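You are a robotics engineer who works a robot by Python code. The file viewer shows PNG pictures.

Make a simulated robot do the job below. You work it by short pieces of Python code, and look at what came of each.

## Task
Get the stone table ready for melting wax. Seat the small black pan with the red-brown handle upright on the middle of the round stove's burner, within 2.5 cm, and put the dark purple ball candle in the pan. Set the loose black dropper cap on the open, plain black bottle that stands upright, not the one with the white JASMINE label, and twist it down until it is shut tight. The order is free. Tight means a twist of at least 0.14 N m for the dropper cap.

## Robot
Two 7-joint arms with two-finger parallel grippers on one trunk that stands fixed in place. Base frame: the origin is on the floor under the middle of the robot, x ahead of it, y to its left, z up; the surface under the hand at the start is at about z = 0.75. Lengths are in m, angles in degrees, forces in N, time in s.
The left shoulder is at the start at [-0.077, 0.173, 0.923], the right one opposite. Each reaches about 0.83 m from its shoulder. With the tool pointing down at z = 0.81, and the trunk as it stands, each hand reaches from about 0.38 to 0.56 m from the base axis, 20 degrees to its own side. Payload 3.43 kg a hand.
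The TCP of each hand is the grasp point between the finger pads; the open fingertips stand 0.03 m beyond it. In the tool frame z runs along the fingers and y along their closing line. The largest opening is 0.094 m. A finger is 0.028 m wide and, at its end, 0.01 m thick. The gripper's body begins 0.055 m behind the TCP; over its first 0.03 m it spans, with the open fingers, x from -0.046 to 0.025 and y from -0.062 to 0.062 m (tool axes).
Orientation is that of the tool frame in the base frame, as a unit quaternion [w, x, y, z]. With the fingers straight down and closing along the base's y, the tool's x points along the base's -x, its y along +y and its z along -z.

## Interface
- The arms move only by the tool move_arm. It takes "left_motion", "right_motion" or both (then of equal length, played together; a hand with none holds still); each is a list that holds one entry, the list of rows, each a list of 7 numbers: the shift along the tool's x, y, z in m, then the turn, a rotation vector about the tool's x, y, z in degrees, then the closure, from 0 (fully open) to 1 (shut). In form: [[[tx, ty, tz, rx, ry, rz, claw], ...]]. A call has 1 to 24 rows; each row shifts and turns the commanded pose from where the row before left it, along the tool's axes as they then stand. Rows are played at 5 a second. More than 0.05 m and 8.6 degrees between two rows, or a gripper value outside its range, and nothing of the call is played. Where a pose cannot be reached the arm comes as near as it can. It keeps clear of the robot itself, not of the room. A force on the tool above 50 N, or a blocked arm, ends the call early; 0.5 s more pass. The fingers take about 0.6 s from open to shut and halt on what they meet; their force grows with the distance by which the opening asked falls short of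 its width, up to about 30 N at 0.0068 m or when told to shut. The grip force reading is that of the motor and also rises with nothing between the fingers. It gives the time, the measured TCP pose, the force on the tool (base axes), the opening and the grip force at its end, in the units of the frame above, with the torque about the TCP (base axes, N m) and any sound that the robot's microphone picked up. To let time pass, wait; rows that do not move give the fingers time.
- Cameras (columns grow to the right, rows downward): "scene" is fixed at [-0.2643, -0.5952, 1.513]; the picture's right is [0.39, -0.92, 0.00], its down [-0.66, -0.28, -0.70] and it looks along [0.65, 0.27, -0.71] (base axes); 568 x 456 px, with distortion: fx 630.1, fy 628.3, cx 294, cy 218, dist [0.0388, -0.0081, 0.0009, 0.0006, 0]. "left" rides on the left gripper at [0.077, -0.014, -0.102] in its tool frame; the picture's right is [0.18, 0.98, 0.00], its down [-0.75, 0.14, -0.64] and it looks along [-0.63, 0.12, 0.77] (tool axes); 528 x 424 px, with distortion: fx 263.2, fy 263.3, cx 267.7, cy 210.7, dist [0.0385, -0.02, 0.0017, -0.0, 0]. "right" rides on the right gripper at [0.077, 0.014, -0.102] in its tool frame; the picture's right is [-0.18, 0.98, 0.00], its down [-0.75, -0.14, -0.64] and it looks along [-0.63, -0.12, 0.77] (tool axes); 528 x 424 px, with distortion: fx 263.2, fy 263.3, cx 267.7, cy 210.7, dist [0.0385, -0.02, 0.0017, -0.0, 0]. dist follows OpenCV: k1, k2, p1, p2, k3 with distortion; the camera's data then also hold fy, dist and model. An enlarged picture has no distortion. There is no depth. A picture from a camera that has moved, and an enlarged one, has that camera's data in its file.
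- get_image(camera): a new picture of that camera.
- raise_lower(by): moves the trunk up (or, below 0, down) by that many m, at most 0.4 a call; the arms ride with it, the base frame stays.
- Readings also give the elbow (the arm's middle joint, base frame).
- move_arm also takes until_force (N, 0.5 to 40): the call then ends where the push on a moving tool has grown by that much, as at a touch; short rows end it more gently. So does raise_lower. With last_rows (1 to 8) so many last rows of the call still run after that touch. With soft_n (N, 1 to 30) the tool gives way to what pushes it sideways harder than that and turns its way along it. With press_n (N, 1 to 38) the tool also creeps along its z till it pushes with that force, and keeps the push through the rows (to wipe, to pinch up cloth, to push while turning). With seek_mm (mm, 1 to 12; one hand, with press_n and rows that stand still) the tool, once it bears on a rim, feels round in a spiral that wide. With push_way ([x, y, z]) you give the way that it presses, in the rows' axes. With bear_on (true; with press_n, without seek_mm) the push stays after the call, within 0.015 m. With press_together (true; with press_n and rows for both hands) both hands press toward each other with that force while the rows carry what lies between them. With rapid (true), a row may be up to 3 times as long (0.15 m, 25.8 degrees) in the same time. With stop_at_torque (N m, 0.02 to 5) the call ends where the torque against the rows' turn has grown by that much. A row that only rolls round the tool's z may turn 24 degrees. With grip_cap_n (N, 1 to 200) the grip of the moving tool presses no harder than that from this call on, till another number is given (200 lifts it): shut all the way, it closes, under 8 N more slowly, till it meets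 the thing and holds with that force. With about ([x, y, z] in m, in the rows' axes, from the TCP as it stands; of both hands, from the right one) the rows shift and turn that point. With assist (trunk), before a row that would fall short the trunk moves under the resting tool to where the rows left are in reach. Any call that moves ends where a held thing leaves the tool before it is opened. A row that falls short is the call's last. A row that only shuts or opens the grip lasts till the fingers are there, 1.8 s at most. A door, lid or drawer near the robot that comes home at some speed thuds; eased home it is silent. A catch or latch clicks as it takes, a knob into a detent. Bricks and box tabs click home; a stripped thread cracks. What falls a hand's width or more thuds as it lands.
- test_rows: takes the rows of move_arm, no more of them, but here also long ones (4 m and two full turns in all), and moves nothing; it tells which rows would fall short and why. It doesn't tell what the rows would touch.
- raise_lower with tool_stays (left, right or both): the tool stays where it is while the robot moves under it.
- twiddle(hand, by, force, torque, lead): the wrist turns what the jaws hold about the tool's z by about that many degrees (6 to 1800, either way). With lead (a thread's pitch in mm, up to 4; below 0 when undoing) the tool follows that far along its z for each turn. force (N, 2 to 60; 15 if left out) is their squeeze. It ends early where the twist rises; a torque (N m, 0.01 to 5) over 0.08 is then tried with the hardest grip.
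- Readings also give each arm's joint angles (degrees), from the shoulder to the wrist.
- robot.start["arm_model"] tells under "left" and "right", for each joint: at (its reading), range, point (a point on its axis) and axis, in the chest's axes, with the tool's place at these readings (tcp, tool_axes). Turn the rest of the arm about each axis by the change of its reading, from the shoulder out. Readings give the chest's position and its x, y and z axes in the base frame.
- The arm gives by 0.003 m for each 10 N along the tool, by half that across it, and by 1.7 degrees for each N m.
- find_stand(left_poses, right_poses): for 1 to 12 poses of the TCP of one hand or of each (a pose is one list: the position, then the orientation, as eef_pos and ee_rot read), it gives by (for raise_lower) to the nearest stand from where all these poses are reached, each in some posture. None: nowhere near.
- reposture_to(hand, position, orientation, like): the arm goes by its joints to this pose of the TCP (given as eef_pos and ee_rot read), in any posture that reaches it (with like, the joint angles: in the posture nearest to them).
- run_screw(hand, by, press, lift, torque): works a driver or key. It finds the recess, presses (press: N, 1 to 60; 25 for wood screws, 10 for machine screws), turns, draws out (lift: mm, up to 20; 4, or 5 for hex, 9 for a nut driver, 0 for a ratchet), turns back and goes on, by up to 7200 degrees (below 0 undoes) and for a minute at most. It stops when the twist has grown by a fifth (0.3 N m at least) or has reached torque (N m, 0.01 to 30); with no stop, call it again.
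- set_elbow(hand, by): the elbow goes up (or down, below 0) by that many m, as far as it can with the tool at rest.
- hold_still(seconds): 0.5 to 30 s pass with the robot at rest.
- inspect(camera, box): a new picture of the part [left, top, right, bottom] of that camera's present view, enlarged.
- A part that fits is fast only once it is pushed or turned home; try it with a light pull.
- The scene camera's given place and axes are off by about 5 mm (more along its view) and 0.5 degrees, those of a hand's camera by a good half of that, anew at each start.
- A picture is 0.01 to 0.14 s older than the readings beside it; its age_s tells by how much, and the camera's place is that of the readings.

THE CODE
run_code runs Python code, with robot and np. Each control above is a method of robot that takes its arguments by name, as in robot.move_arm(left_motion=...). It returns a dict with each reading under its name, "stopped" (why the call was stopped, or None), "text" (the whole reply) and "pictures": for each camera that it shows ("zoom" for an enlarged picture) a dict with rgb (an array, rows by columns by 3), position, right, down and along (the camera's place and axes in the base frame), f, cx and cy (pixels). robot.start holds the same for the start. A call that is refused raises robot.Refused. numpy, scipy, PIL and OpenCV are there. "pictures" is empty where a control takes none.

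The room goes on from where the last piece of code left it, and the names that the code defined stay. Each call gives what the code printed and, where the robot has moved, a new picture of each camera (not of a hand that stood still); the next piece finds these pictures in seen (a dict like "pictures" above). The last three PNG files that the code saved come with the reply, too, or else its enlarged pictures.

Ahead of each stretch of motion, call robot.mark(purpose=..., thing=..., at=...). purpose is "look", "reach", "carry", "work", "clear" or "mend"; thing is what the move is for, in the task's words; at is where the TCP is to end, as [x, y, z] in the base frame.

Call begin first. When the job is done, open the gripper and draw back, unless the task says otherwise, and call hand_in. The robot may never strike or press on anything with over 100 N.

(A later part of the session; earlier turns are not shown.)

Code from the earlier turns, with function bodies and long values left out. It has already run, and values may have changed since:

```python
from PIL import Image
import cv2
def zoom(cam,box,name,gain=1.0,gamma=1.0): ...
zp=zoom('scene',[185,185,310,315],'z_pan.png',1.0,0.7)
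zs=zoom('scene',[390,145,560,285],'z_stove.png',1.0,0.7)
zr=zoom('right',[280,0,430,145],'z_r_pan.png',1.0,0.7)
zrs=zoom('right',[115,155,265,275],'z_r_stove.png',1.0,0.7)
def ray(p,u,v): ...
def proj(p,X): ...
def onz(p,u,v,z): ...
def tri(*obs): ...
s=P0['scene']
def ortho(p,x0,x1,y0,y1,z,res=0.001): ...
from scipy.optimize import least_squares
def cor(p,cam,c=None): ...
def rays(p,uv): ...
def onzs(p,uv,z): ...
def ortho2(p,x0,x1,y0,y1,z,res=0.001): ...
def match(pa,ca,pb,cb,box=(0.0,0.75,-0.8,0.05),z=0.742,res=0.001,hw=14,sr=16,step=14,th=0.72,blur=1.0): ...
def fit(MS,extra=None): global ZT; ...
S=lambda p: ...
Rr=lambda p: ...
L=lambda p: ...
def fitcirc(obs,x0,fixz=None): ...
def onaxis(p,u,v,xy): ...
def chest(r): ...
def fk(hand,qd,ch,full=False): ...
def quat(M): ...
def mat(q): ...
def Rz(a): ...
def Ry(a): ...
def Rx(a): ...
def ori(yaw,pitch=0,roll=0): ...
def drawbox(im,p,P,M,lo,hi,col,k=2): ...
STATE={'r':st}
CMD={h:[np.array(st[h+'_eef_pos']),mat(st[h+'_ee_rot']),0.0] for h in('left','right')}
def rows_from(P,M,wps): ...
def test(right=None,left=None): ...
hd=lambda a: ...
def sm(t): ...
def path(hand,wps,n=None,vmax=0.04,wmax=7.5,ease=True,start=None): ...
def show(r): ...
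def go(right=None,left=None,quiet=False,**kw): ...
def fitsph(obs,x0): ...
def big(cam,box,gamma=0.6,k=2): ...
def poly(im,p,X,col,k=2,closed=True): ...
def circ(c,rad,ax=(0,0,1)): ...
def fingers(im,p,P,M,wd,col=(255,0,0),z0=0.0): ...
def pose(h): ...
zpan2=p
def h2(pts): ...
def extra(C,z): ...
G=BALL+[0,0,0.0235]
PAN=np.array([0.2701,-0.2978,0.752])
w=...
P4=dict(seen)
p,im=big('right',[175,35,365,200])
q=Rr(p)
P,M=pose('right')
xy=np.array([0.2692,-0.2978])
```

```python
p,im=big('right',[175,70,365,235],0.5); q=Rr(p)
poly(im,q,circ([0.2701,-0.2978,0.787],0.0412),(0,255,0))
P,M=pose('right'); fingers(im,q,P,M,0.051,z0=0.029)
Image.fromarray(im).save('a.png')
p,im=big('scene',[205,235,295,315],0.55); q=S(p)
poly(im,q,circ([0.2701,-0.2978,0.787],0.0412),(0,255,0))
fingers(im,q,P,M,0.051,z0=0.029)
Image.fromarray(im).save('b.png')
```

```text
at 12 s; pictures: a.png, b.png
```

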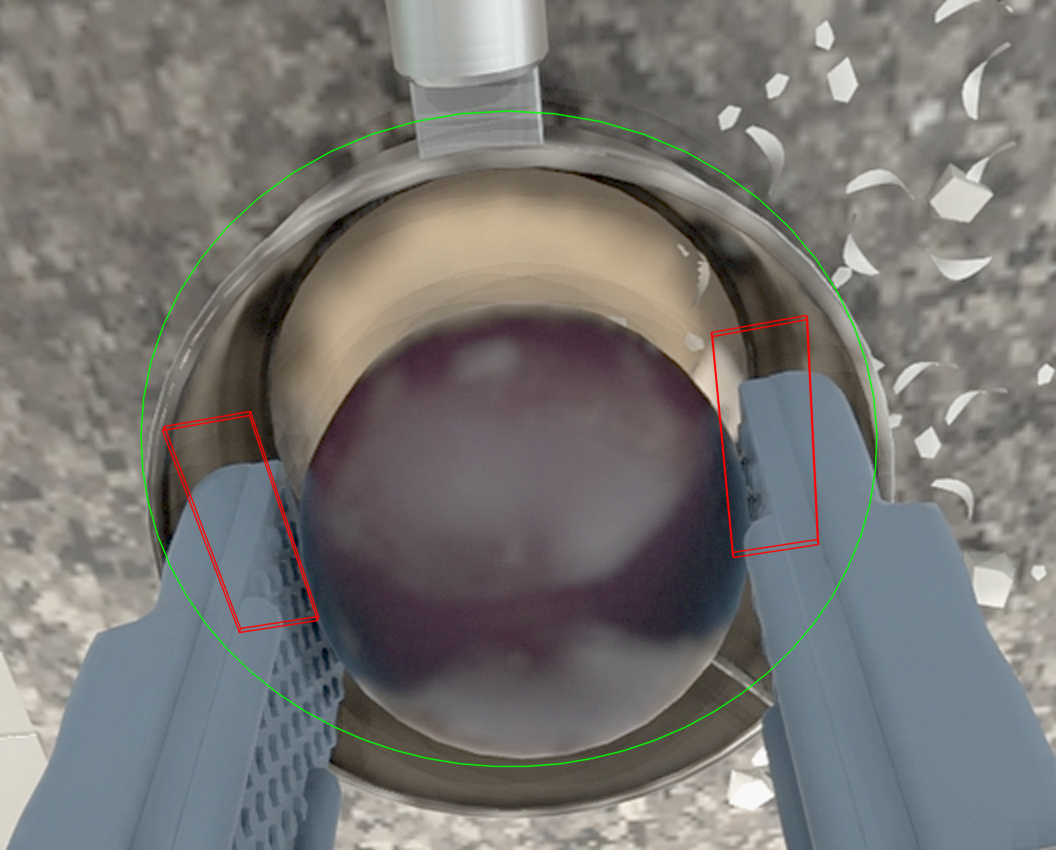

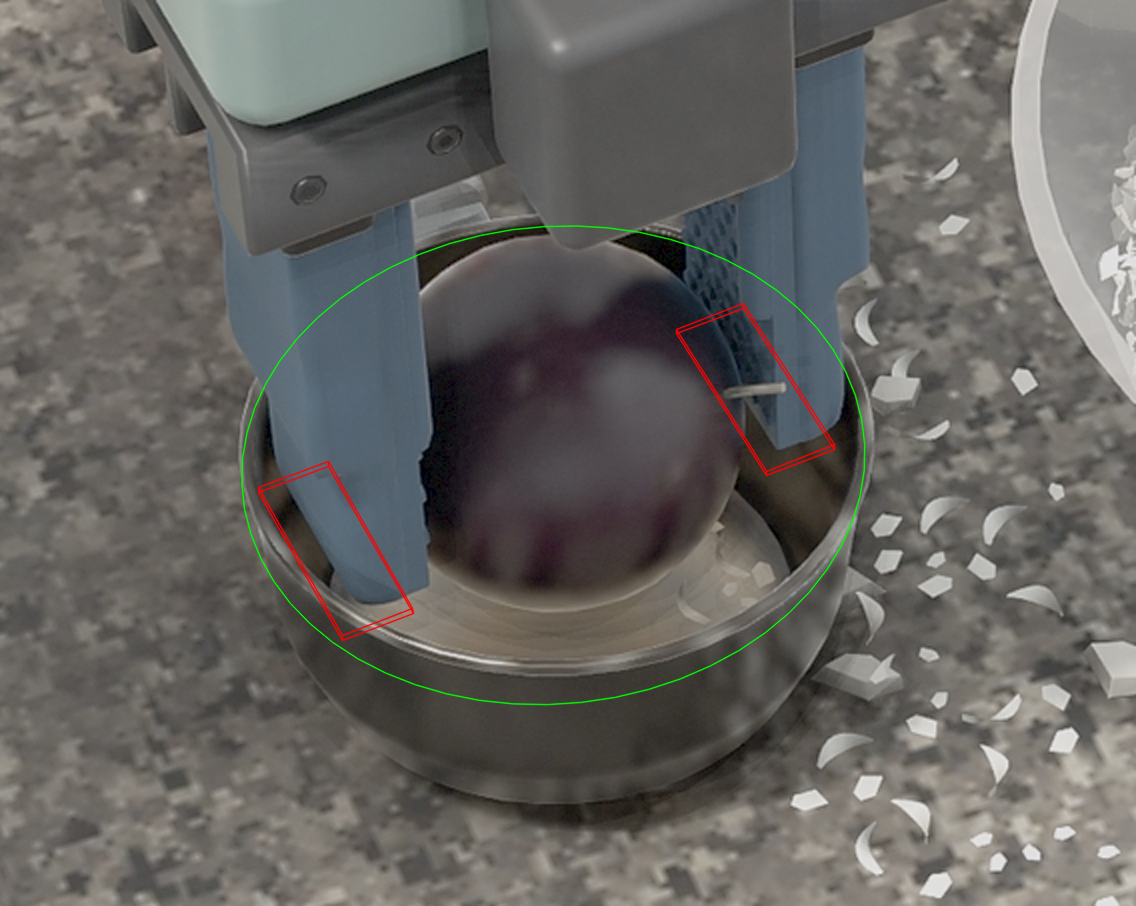

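```python
zs5=p
def warp_to(src,dst):
    h,w=dst['rgb'].shape[:2]; uv=np.stack(np.meshgrid(np.arange(w),np.arange(h)),-1).reshape(-1,2)
    o,d=rays(dst,uv); m=proj(src,np.array(src['position'])+d).reshape(h,w,2).astype(np.float32)
    return cv2.remap(src['rgb'],m[...,0],m[...,1],cv2.INTER_CUBIC)
old=warp_to(zp,zs5)
im=cv2.resize((255*(old/255.)**0.55).astype(np.uint8),None,fx=2,fy=2,interpolation=cv2.INTER_CUBIC)
poly(im,S(zs5),circ([0.2701,-0.2978,0.787],0.0412),(0,255,0))
Image.fromarray(im).save('a.png')
def fitcirc3(obs,x0):
    def f(x):
        n=np.array([x[4],x[5],1.]);n/=np.linalg.norm(n);rr=[]
        for p,uv in obs:
            o,d=rays(p,uv); X=o+d*(((x[:3]-o)@n)/(d@n))[:,None]; rr.append(np.linalg.norm(X-x[:3],axis=1)-x[3])
        return np.concatenate(rr)
    o=least_squares(f,x0,x_scale=[.01]*4+[.1,.1]); return o.x,np.abs(o.fun).max()
print(fitcirc3([(S(zp),[(191,312),(385,315),(290,240),(290,391),(215,268),(362,268),(220,366),(358,367)]),
 (Rr(zr),[(73,70),(100,150),(160,180),(230,155),(270,95),(286,30)]),
 (Rr(zpan2),h2([(111,330),(330,125),(850,600),(620,782),(200,555),(400,722),(600,205),(790,380),(160,200),(790,720)]))],[0.27,-0.3,0.79,0.045,0,0]))
p,im=big('scene',[195,185,295,315],0.55); Image.fromarray(im).save('b.png')
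```

```text
(array([ 0.2701, -0.2979,  0.7885,  0.0418,  0.0144, -0.0158]), np.float64(0.0014231886020769288))
at 12 s; pictures: a.png, b.png
```

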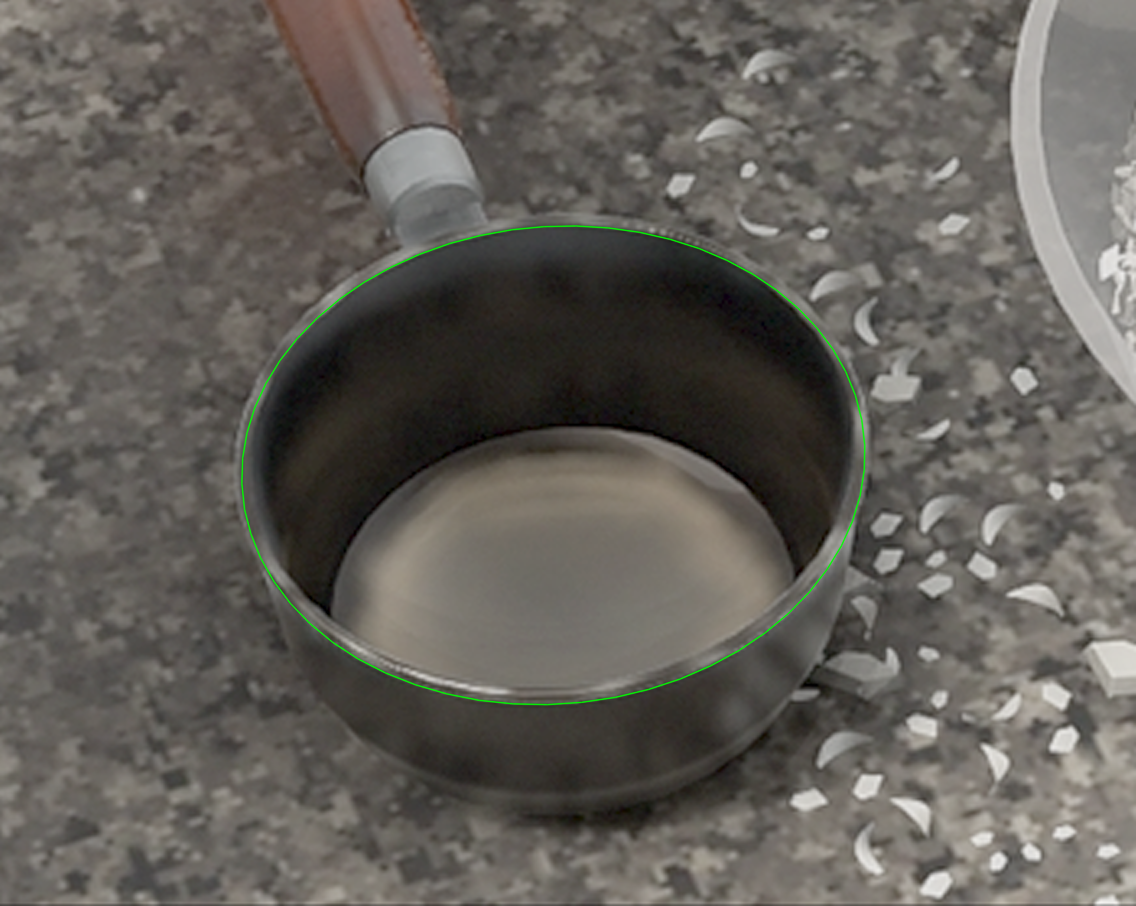

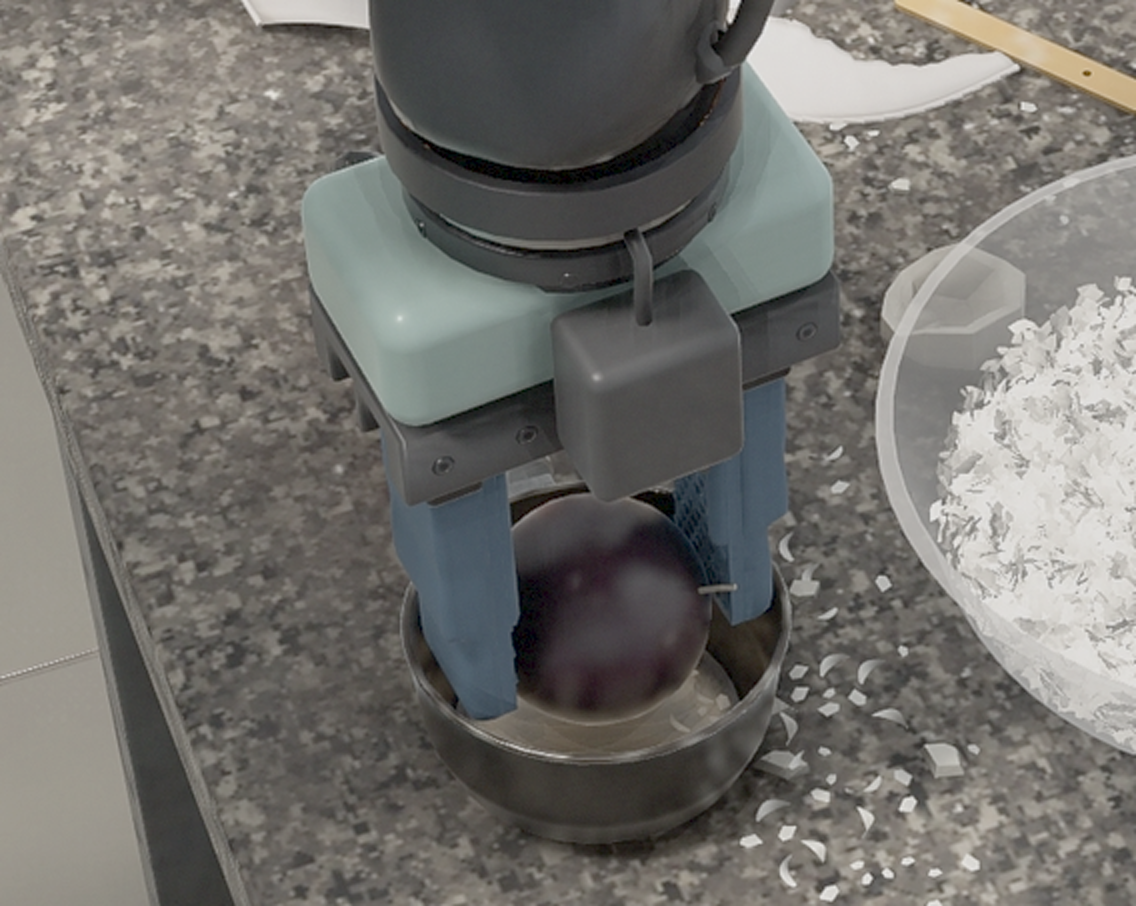

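```python
r=robot.hold_still(seconds=0.6); STATE['r']=r; show(r)
```

```text
stopped None; time_s 13.0; 
left [0.2926, -0.0515, 1.0732] [0.0, 0.0, 1.0, 0.0] [0.1, 0.5, 0.5] [0.01, 0.01, -0.02] 0.0939 0.0 [-49.0, 24.4, 1.4, 65.7, -21.7, 98.2, 47.0]
right [0.2695, -0.297, 0.8158] [0.0, 0.906, 0.422, 0.0] [0.8, -0.3, -2.0] [-0.02, -0.03, -0.02] 0.0485 9.7 [-3.4, 3.9, -14.9, 118.1, -22.9, 45.6, 131.0]
chest position: [-0.1058, 0.001, 0.9279]
at 13 s; pictures: scene
```

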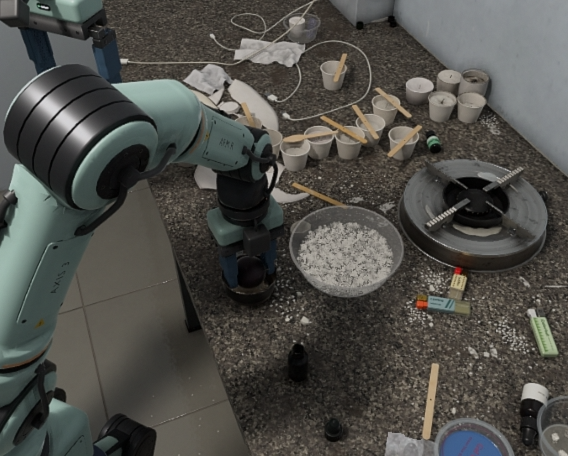

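```python
CMD['right'][0]=np.array([0.2692,-0.2978,0.8152]); CMD['right'][1]=ori(-130)
robot.mark(purpose='mend',thing='dark purple ball candle',at=[0.269,-0.298,0.821])
xy=np.array([0.2688,-0.2982])
r=go(right=[(np.r_[xy,0.8152],ori(-130),1.0)]*3+[(np.r_[xy,0.818],ori(-130),1.0),(np.r_[xy,0.821],ori(-130),1.0)]+[(np.r_[xy,0.821],ori(-130),1.0)]*2,grip_cap_n=28)
p,im=big('scene',[205,235,295,315],0.55); q=S(p)
poly(im,q,circ([0.2701,-0.2978,0.787],0.0412),(0,255,0))
Image.fromarray(im).save('b.png')
p,im=big('right',[175,70,365,235],0.5); q=Rr(p)
poly(im,q,circ([0.2701,-0.2978,0.787],0.0412),(0,255,0))
Image.fromarray(im).save('a.png')
```

```text
right err mm [ 0.8 -0.5 -0.1] deg [ 0.      0.     -0.0493]
stopped None; time_s 14.5; 
left [0.2926, -0.0515, 1.0731] [0.0, 0.0, 1.0, 0.0] [-0.4, 1.0, -0.9] [-0.04, -0.03, 0.0] 0.0939 0.0 [-49.0, 24.4, 1.4, 65.7, -21.7, 98.2, 47.0]
right [0.2696, -0.2987, 0.8209] [0.0, 0.906, 0.422, 0.0] [0.1, 0.2, -1.3] [0.02, -0.02, -0.04] 0.0481 28.8 [-3.6, 3.1, -14.7, 117.6, -22.8, 46.9, 131.0]
right joints allow a turn about the tool's z of: [40.0, -300.0] | chest position: [-0.1058, 0.001, 0.9279]
at 15 s; pictures: scene, right, b.png, a.png
```

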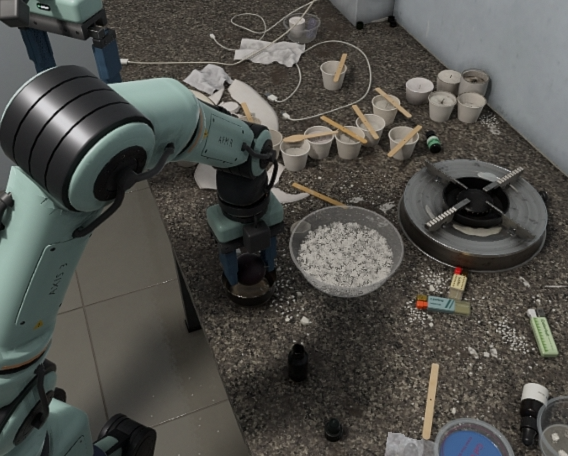

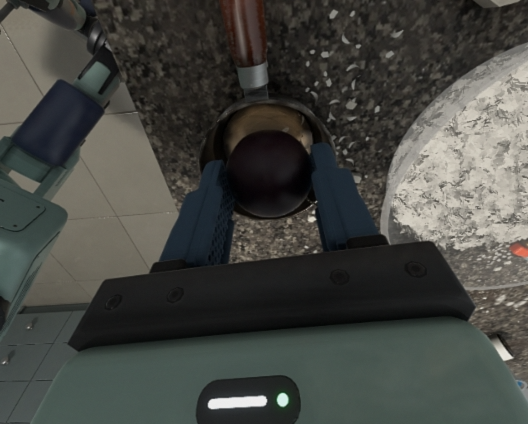

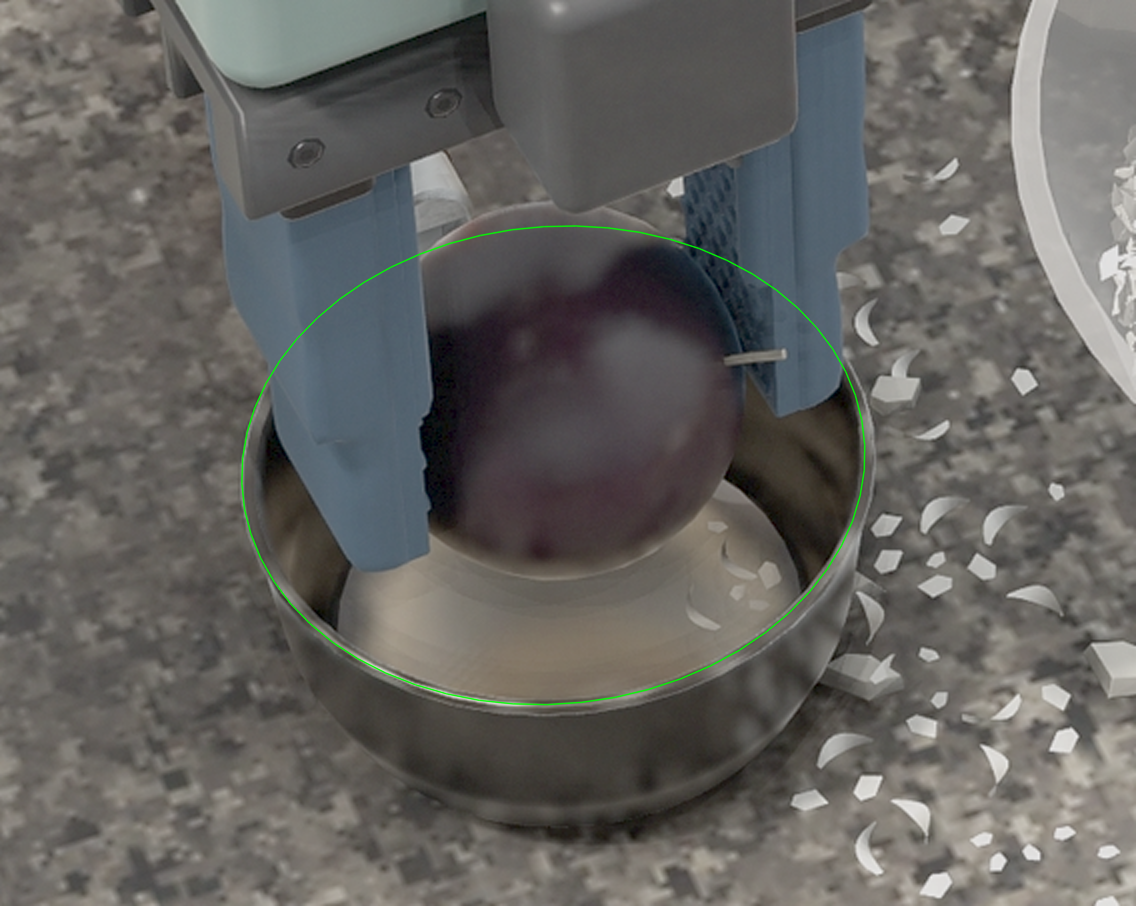

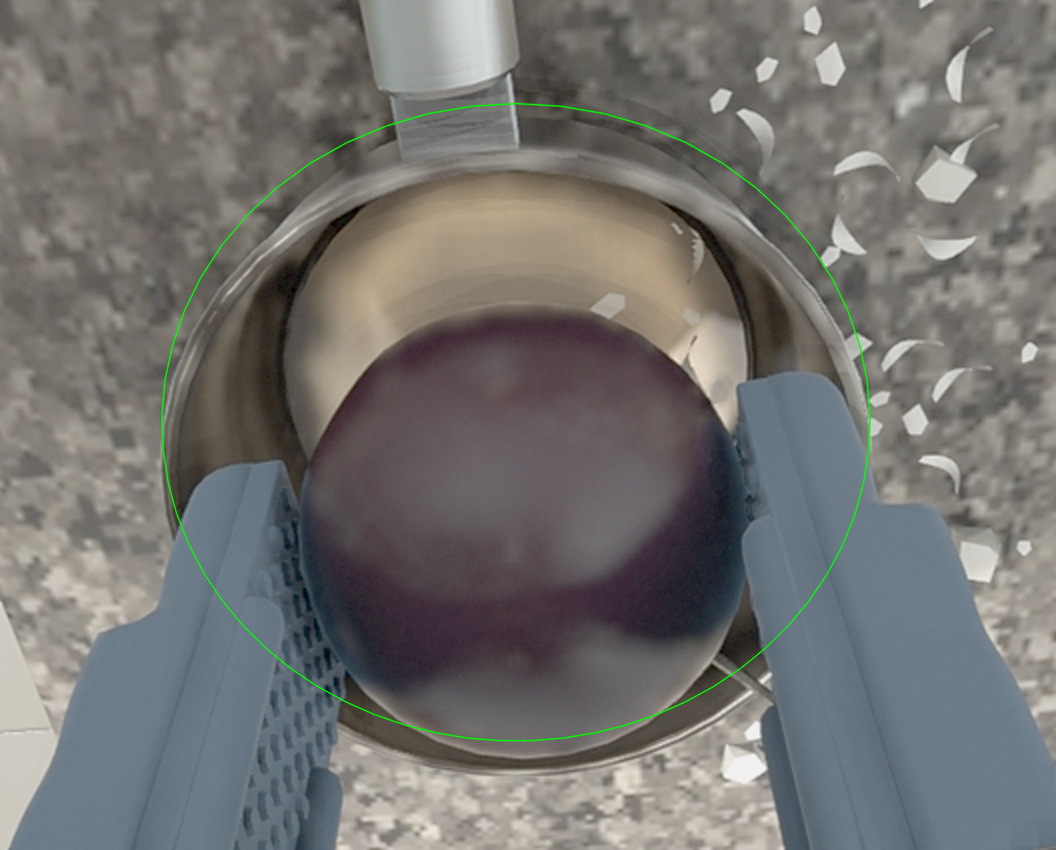

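```python
robot.mark(purpose='clear',thing='dark purple ball candle',at=[0.269,-0.298,0.85])
r=go(right=[(np.r_[xy,0.821],ori(-130),0.42)],quiet=True); print(r['stopped'],r['right_grip_width'],r['text'].split('\n')[-2:])
PITCH=28
PAN=np.array([0.2692,-0.2988,0.752]); HA=46.5
Mg=ori(HA-180,PITCH); H=PAN*[1,1,0]+0.082*hd(HA)+[0,0,0.788]
pre=H-0.055*Mg[:,2]
w=path('right',[(np.r_[xy+[0.002,0.002],0.856],ori(-131,3),0.42),(pre+[-0.012,-0.012,0.018],ori(HA-180,22),0.48),(pre,Mg,0.5)],vmax=0.03)
print(len(w),test(right=w))
for p_,m_,c_ in w: print(p_+0.03*m_[:,2])
robot.mark(purpose='reach',thing='small black pan (red-brown handle)',at=[float(v) for v in H-0.01*Mg[:,2]])
r=go(right=w)
```

```text
None 0.0544 ['chest position: [-0.1058, 0.001, 0.9279]', 'chest axes: [[0.9831, 0.0, -0.183], [0.0, 1.0, 0.0], [0.183, 0.0, 0.9831]]']
7 every row is in reach
[ 0.2692 -0.2979  0.8043]
[ 0.2758 -0.291   0.8207]
[ 0.289  -0.2772  0.8259]
[ 0.3054 -0.2601  0.8261]
[ 0.3205 -0.2443  0.8225]
[ 0.3299 -0.2346  0.8163]
[ 0.3337 -0.2308  0.8101]
right err mm [0.081  0.7895 2.0379] deg [ 0.1518 -0.0741  0.2257]
stopped None; time_s 17.3; 
left [0.2925, -0.0515, 1.0732] [0.0, 0.0, 1.0, 0.0] [0.3, 0.3, -0.3] [0.01, -0.01, -0.05] 0.0939 0.0 [-49.0, 24.4, 1.4, 65.7, -21.7, 98.2, 47.0]
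right [0.3435, -0.2198, 0.8386] [0.095, 0.891, 0.385, -0.221] [-0.5, 0.7, 0.5] [0.02, 0.01, 0.02] 0.047 0.0 [-17.1, 29.0, -9.4, 87.8, -33.3, 82.4, 155.2]
right joints allow a turn about the tool's z of: [20.0, -350.0] | chest position: [-0.1059, 0.001, 0.9279]
at 17 s; pictures: scene, right
```

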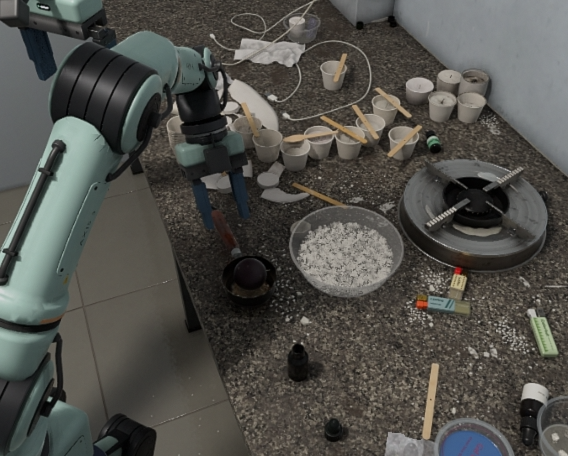

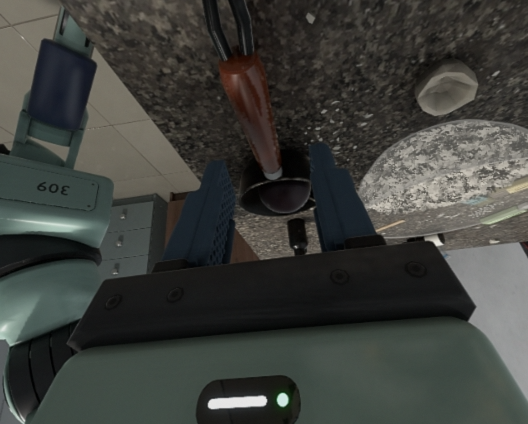

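```python
P5=dict(seen)
p,im=big('right',[150,30,380,260],0.5); q=Rr(p); zh5=p
poly(im,q,circ(np.r_[PAN[:2],0.7885],0.0417),(0,255,0))
P,M=pose('right'); fingers(im,q,P,M,0.047,z0=0.029)
for sgn in(-1,0,1): poly(im,q,np.array([PAN*[1,1,0]+[0,0,0.788]+t*hd(HA)+sgn*0.0095*hd(HA+90) for t in(0.06,0.15)]),(255,0,255))
Image.fromarray(im).save('a.png')
p,im=big('scene',[185,190,305,315],0.55); q=S(p); zs6=p
poly(im,q,circ(np.r_[PAN[:2],0.7885],0.0417),(0,255,0))
fingers(im,q,P,M,0.047,z0=0.029)
for sgn in(-1,0,1): poly(im,q,np.array([PAN*[1,1,0]+[0,0,0.788]+t*hd(HA)+sgn*0.0095*hd(HA+90) for t in(0.06,0.15)]),(255,0,255))
Image.fromarray(im).save('b.png')
```

```text
at 17 s; pictures: a.png, b.png
```

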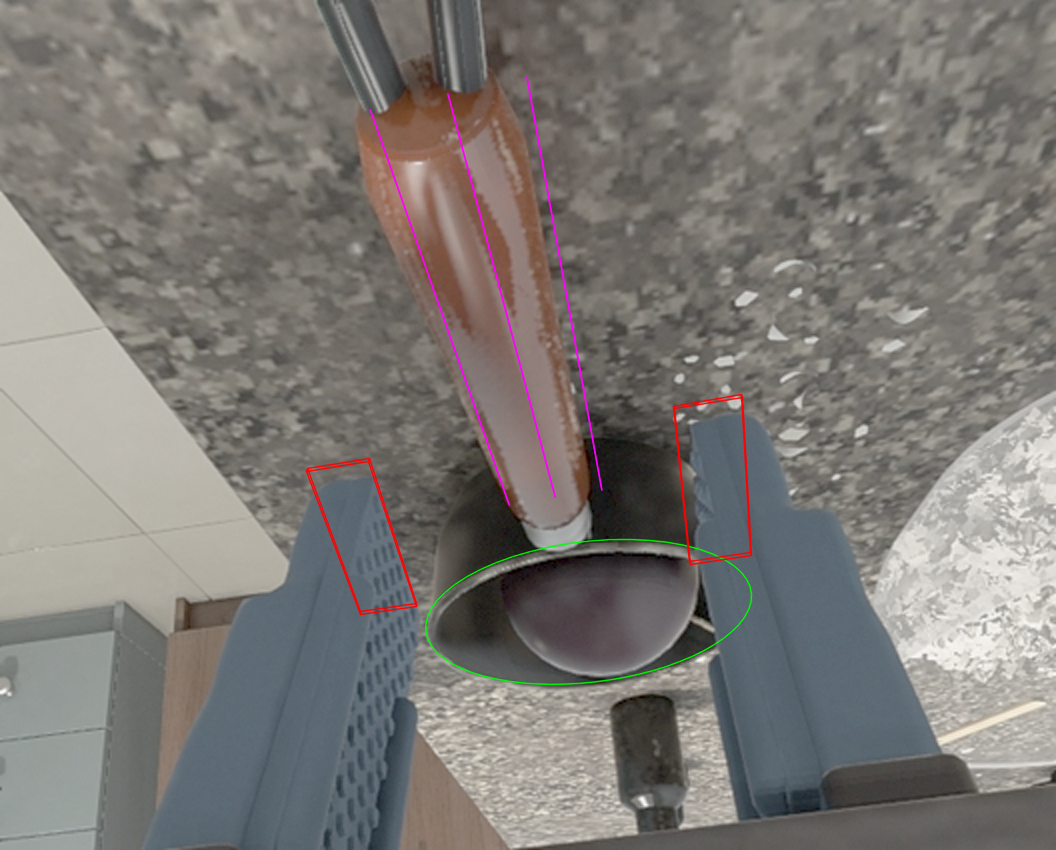

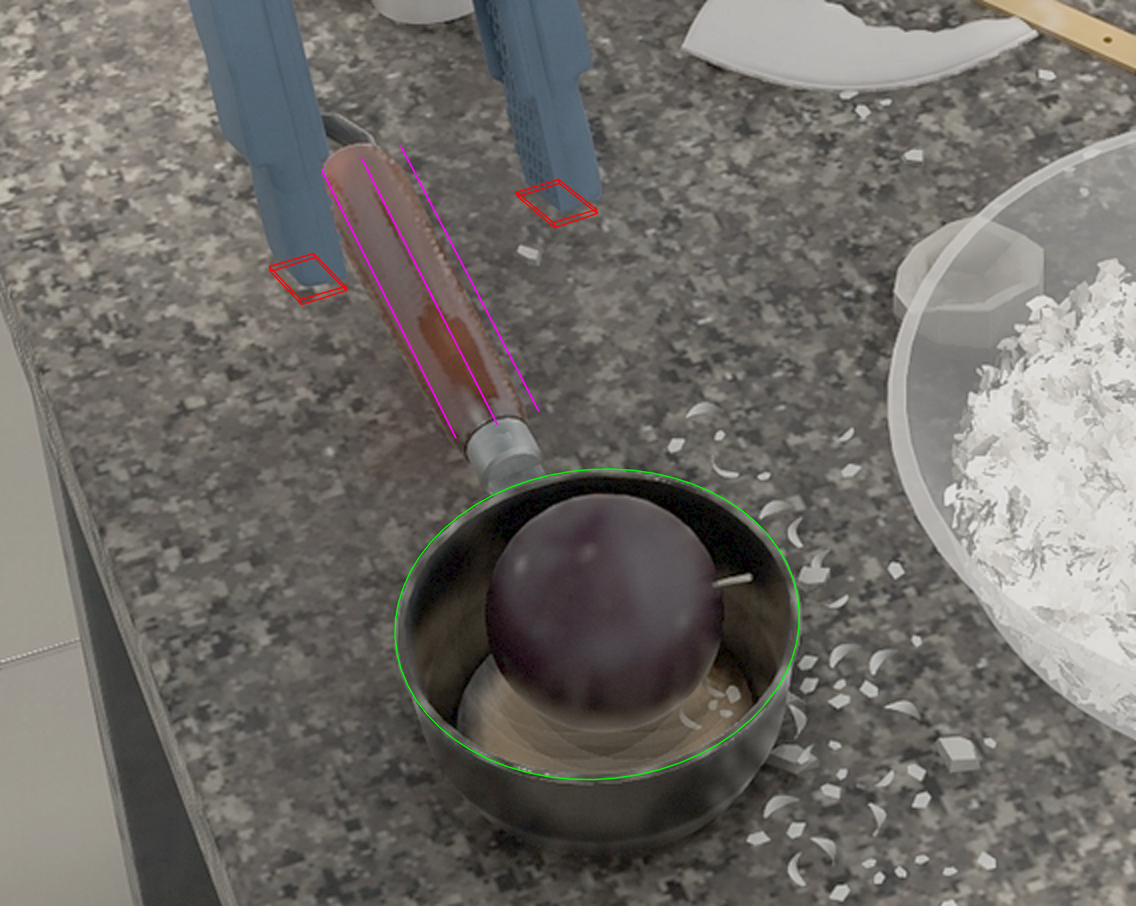

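```python
HA=47.5; PAN=np.array([0.2690,-0.2988,0.752])
Mg=ori(HA-180,PITCH); H=PAN*[1,1,0]+0.080*hd(HA)+[0,0,0.788]
Gp=H-0.010*Mg[:,2]
w=path('right',[(Gp-0.02*Mg[:,2],Mg,0.52),(Gp,Mg,0.58)],n=4)+[(Gp,Mg,1.0)]
r=go(right=w,grip_cap_n=200)
p,im=big('scene',[185,190,305,315],0.55); q=S(p)
poly(im,q,circ(np.r_[PAN[:2],0.7885],0.0417),(0,255,0))
Image.fromarray(im).save('b.png')
```

```text
right err mm [ 1.0811 -0.2435  0.8705] deg [ 0.0614 -0.1434  0.2613]
stopped None; time_s 19.0; 
left [0.2925, -0.0515, 1.0732] [0.0, 0.0, 1.0, 0.0] [0.6, -0.4, -0.1] [-0.01, -0.01, 0.04] 0.0939 0.1 [-49.0, 24.4, 1.4, 65.7, -21.7, 98.2, 47.0]
right [0.3273, -0.2366, 0.7977] [0.098, 0.888, 0.393, -0.22] [-0.6, 0.1, 0.6] [-0.01, 0.0, -0.04] 0.0182 30.0 [-15.1, 29.0, -10.8, 95.0, -35.1, 74.3, 156.0]
right joints allow a turn about the tool's z of: [20.0, -350.0] | chest position: [-0.1058, 0.001, 0.9279]
at 20 s; pictures: scene, right, b.png
```

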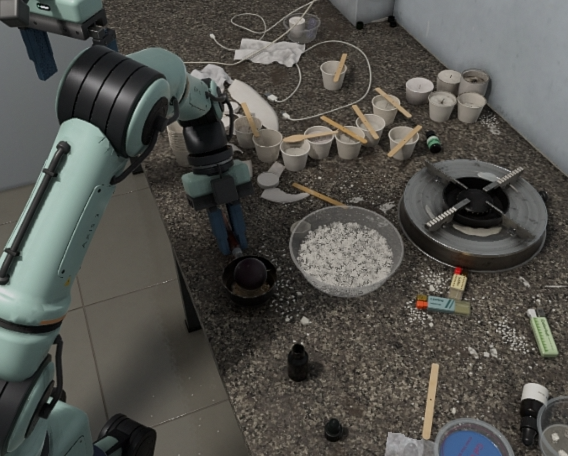

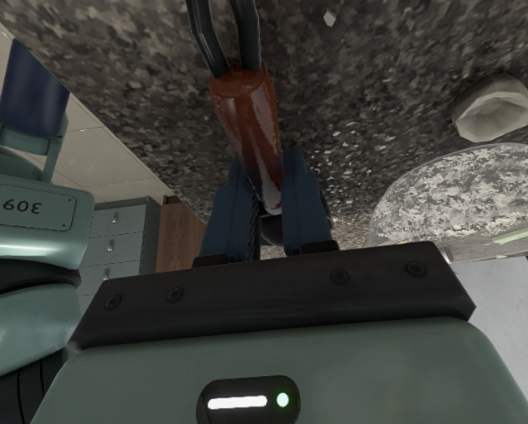

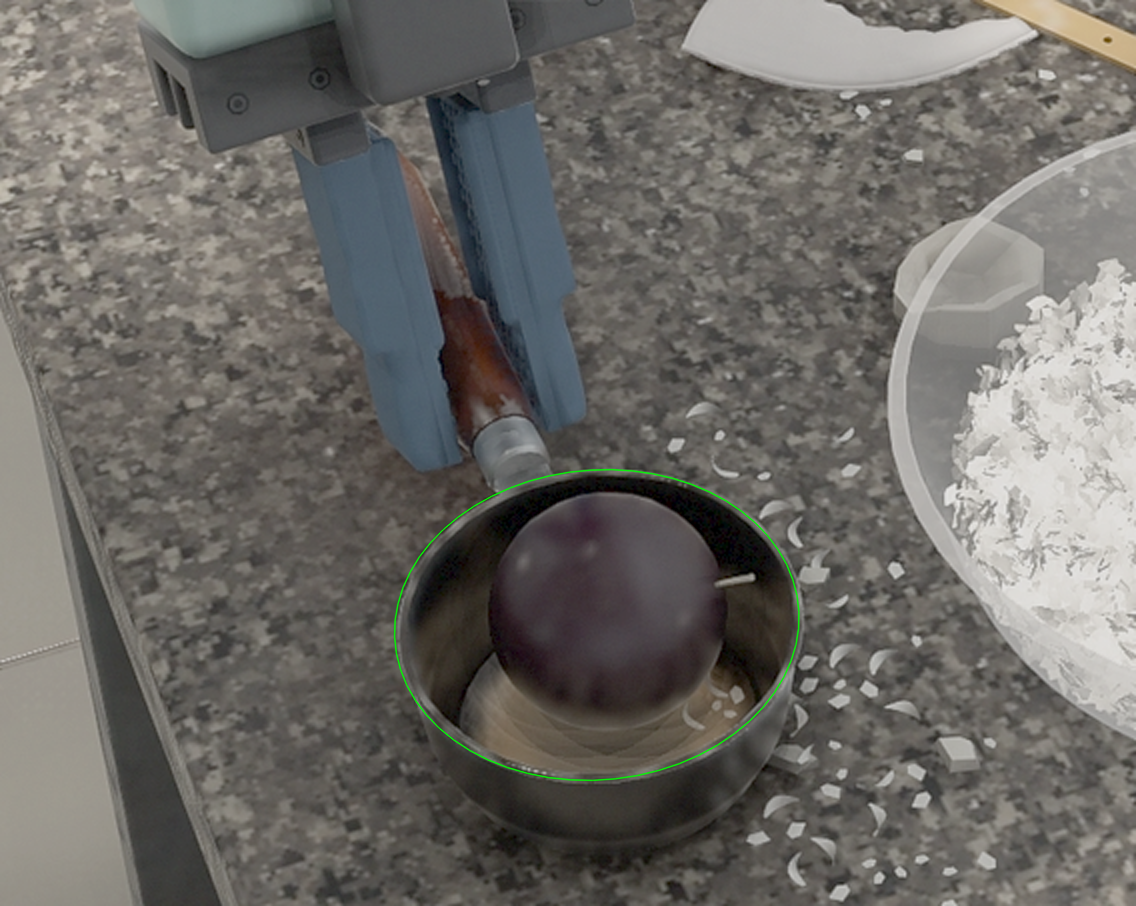

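```python
P6=dict(seen)
Pg,Mgm=pose('right')
PAN=np.array([0.2690,-0.2993,0.752])
PAN_T=Mgm.T@(PAN-Pg); UP_T=Mgm.T@np.array([0,0,1.]); print(PAN_T,UP_T)
tips=[onz(S(zs),*uv,0.803) for uv in [(262,140),(315,144),(323,183),(264,176)]]
print(np.array(tips),np.mean(tips,0))
print('stove tip',tri((S(zs),262,141),(Rr(zrs),287,295)),'outer',tri((S(zs),124,50),(Rr(zrs),457,325)))
robot.mark(purpose='carry',thing='small black pan (red-brown handle)',at=[0.492,-0.535,0.849])
w=path('right',[(Gp+[0,0,0.04],Mg,1.0),(Gp+[0.004,-0.004,0.095],ori(HA-180+6,PITCH),1.0)],vmax=0.028)
w+=[w[-1]]*2
print(len(w),test(right=w))
r=go(right=w)
def drawpan(im,q):
    P,M=pose('right'); c=P+M@PAN_T; n=M@UP_T
    poly(im,q,circ(c+0.0365*n,0.0417,n),(0,255,0)); poly(im,q,circ(c,0.032,n),(255,255,0)); return c
P,M=pose('right'); u,v=proj(S(s),P+M@PAN_T+[0,0,0.03])[0]
p,im=big('scene',[int(u-60),int(v-65),int(u+60),int(v+45)],0.55); drawpan(im,S(p)); Image.fromarray(im).save('b.png')
```

```text
[-0.0543 -0.0011  0.0804] [-0.4673  0.0011 -0.8841]
[[ 0.5729 -0.5609  0.803 ]
 [ 0.5805 -0.587   0.803 ]
 [ 0.5523 -0.5963  0.803 ]
 [ 0.5459 -0.5674  0.803 ]] [ 0.5629 -0.5779  0.803 ]
stove tip (array([ 0.5709, -0.5612,  0.8046]), array([0.0004, 0.0004])) outer (array([ 0.6165, -0.476 ,  0.8019]), array([0.0011, 0.0011]))
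8 every row is in reach
right err mm [-0.1189  0.1565  2.5705] deg [ 0.0285  0.118  -0.1337]
stopped None; time_s 22.7; 
left [0.2925, -0.0516, 1.0731] [0.0, 0.0, 1.0, 0.0] [-0.4, 0.1, 0.0] [0.01, 0.01, 0.01] 0.0939 0.0 [-49.0, 24.4, 1.4, 65.7, -21.7, 98.2, 47.0]
right [0.3301, -0.2402, 0.8944] [0.108, 0.867, 0.436, -0.217] [0.3, -0.6, -2.0] [0.05, -0.07, -0.01] 0.0179 29.8 [-19.3, 21.0, -9.8, 90.0, -36.4, 86.7, 147.5]
right joints allow a turn about the tool's z of: [30.0, -330.0] | chest position: [-0.1058, 0.0009, 0.9279]
at 23 s; pictures: scene, right, b.png
```

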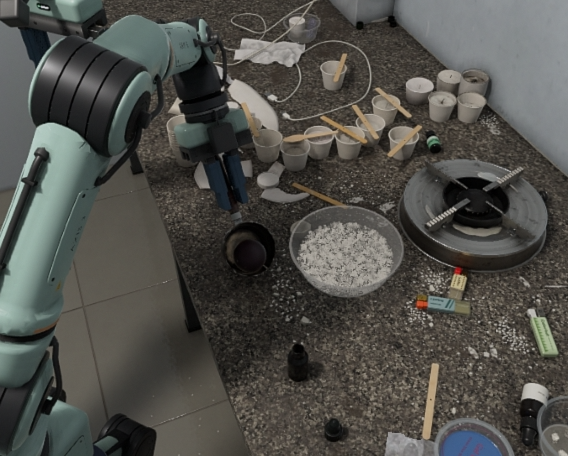

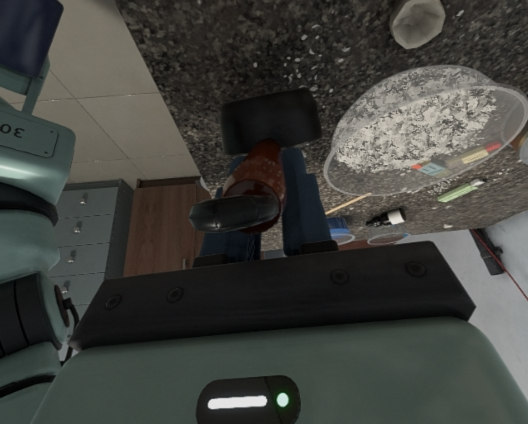

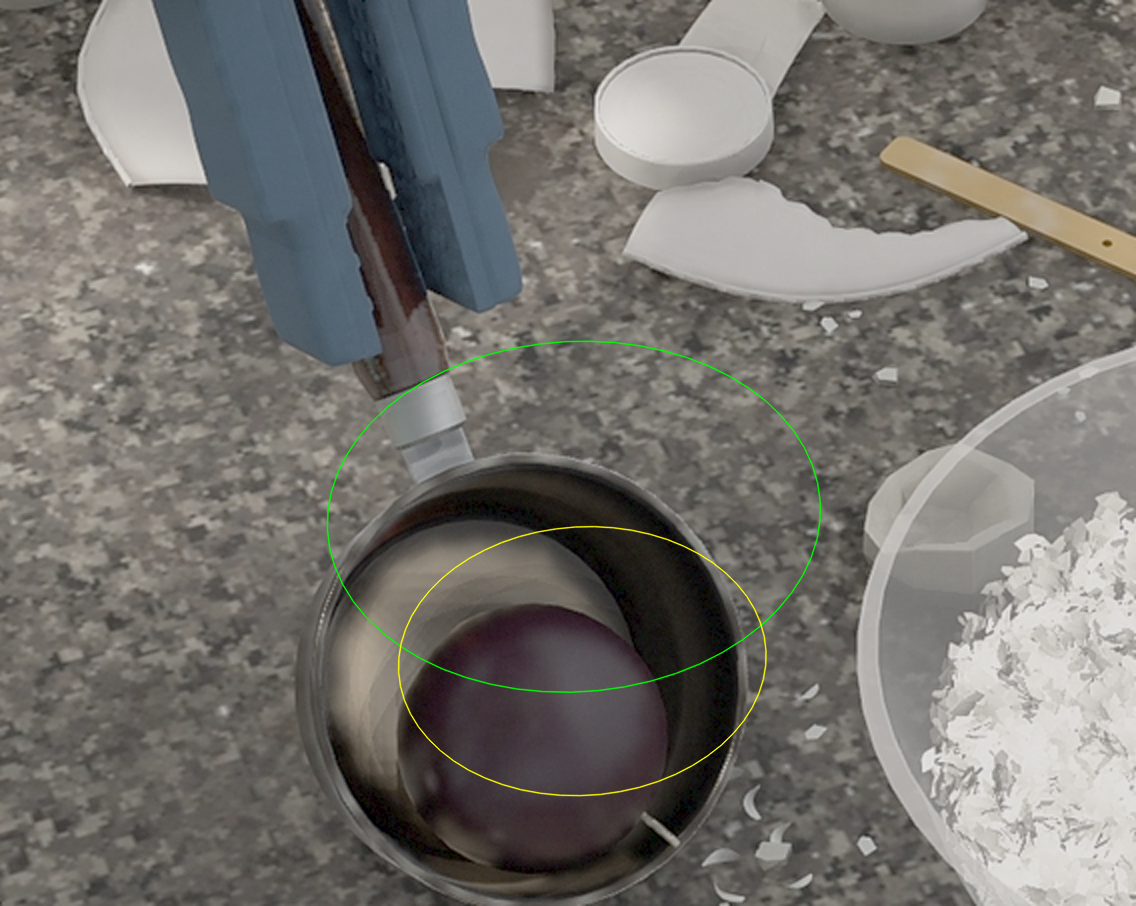

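```python
P7=dict(seen)
p,im=big('scene',[195,175,305,295],0.55); zs7=p; Image.fromarray(im).save('b.png')
p,im=big('right',[165,70,365,270],0.5); zr7=p; Image.fromarray(im).save('a.png')
p,im=big('left',[0,0,528,424],0.6); zl7=p; Image.fromarray(im).save('c.png')
```

```text
at 23 s; pictures: b.png, a.png, c.png
```

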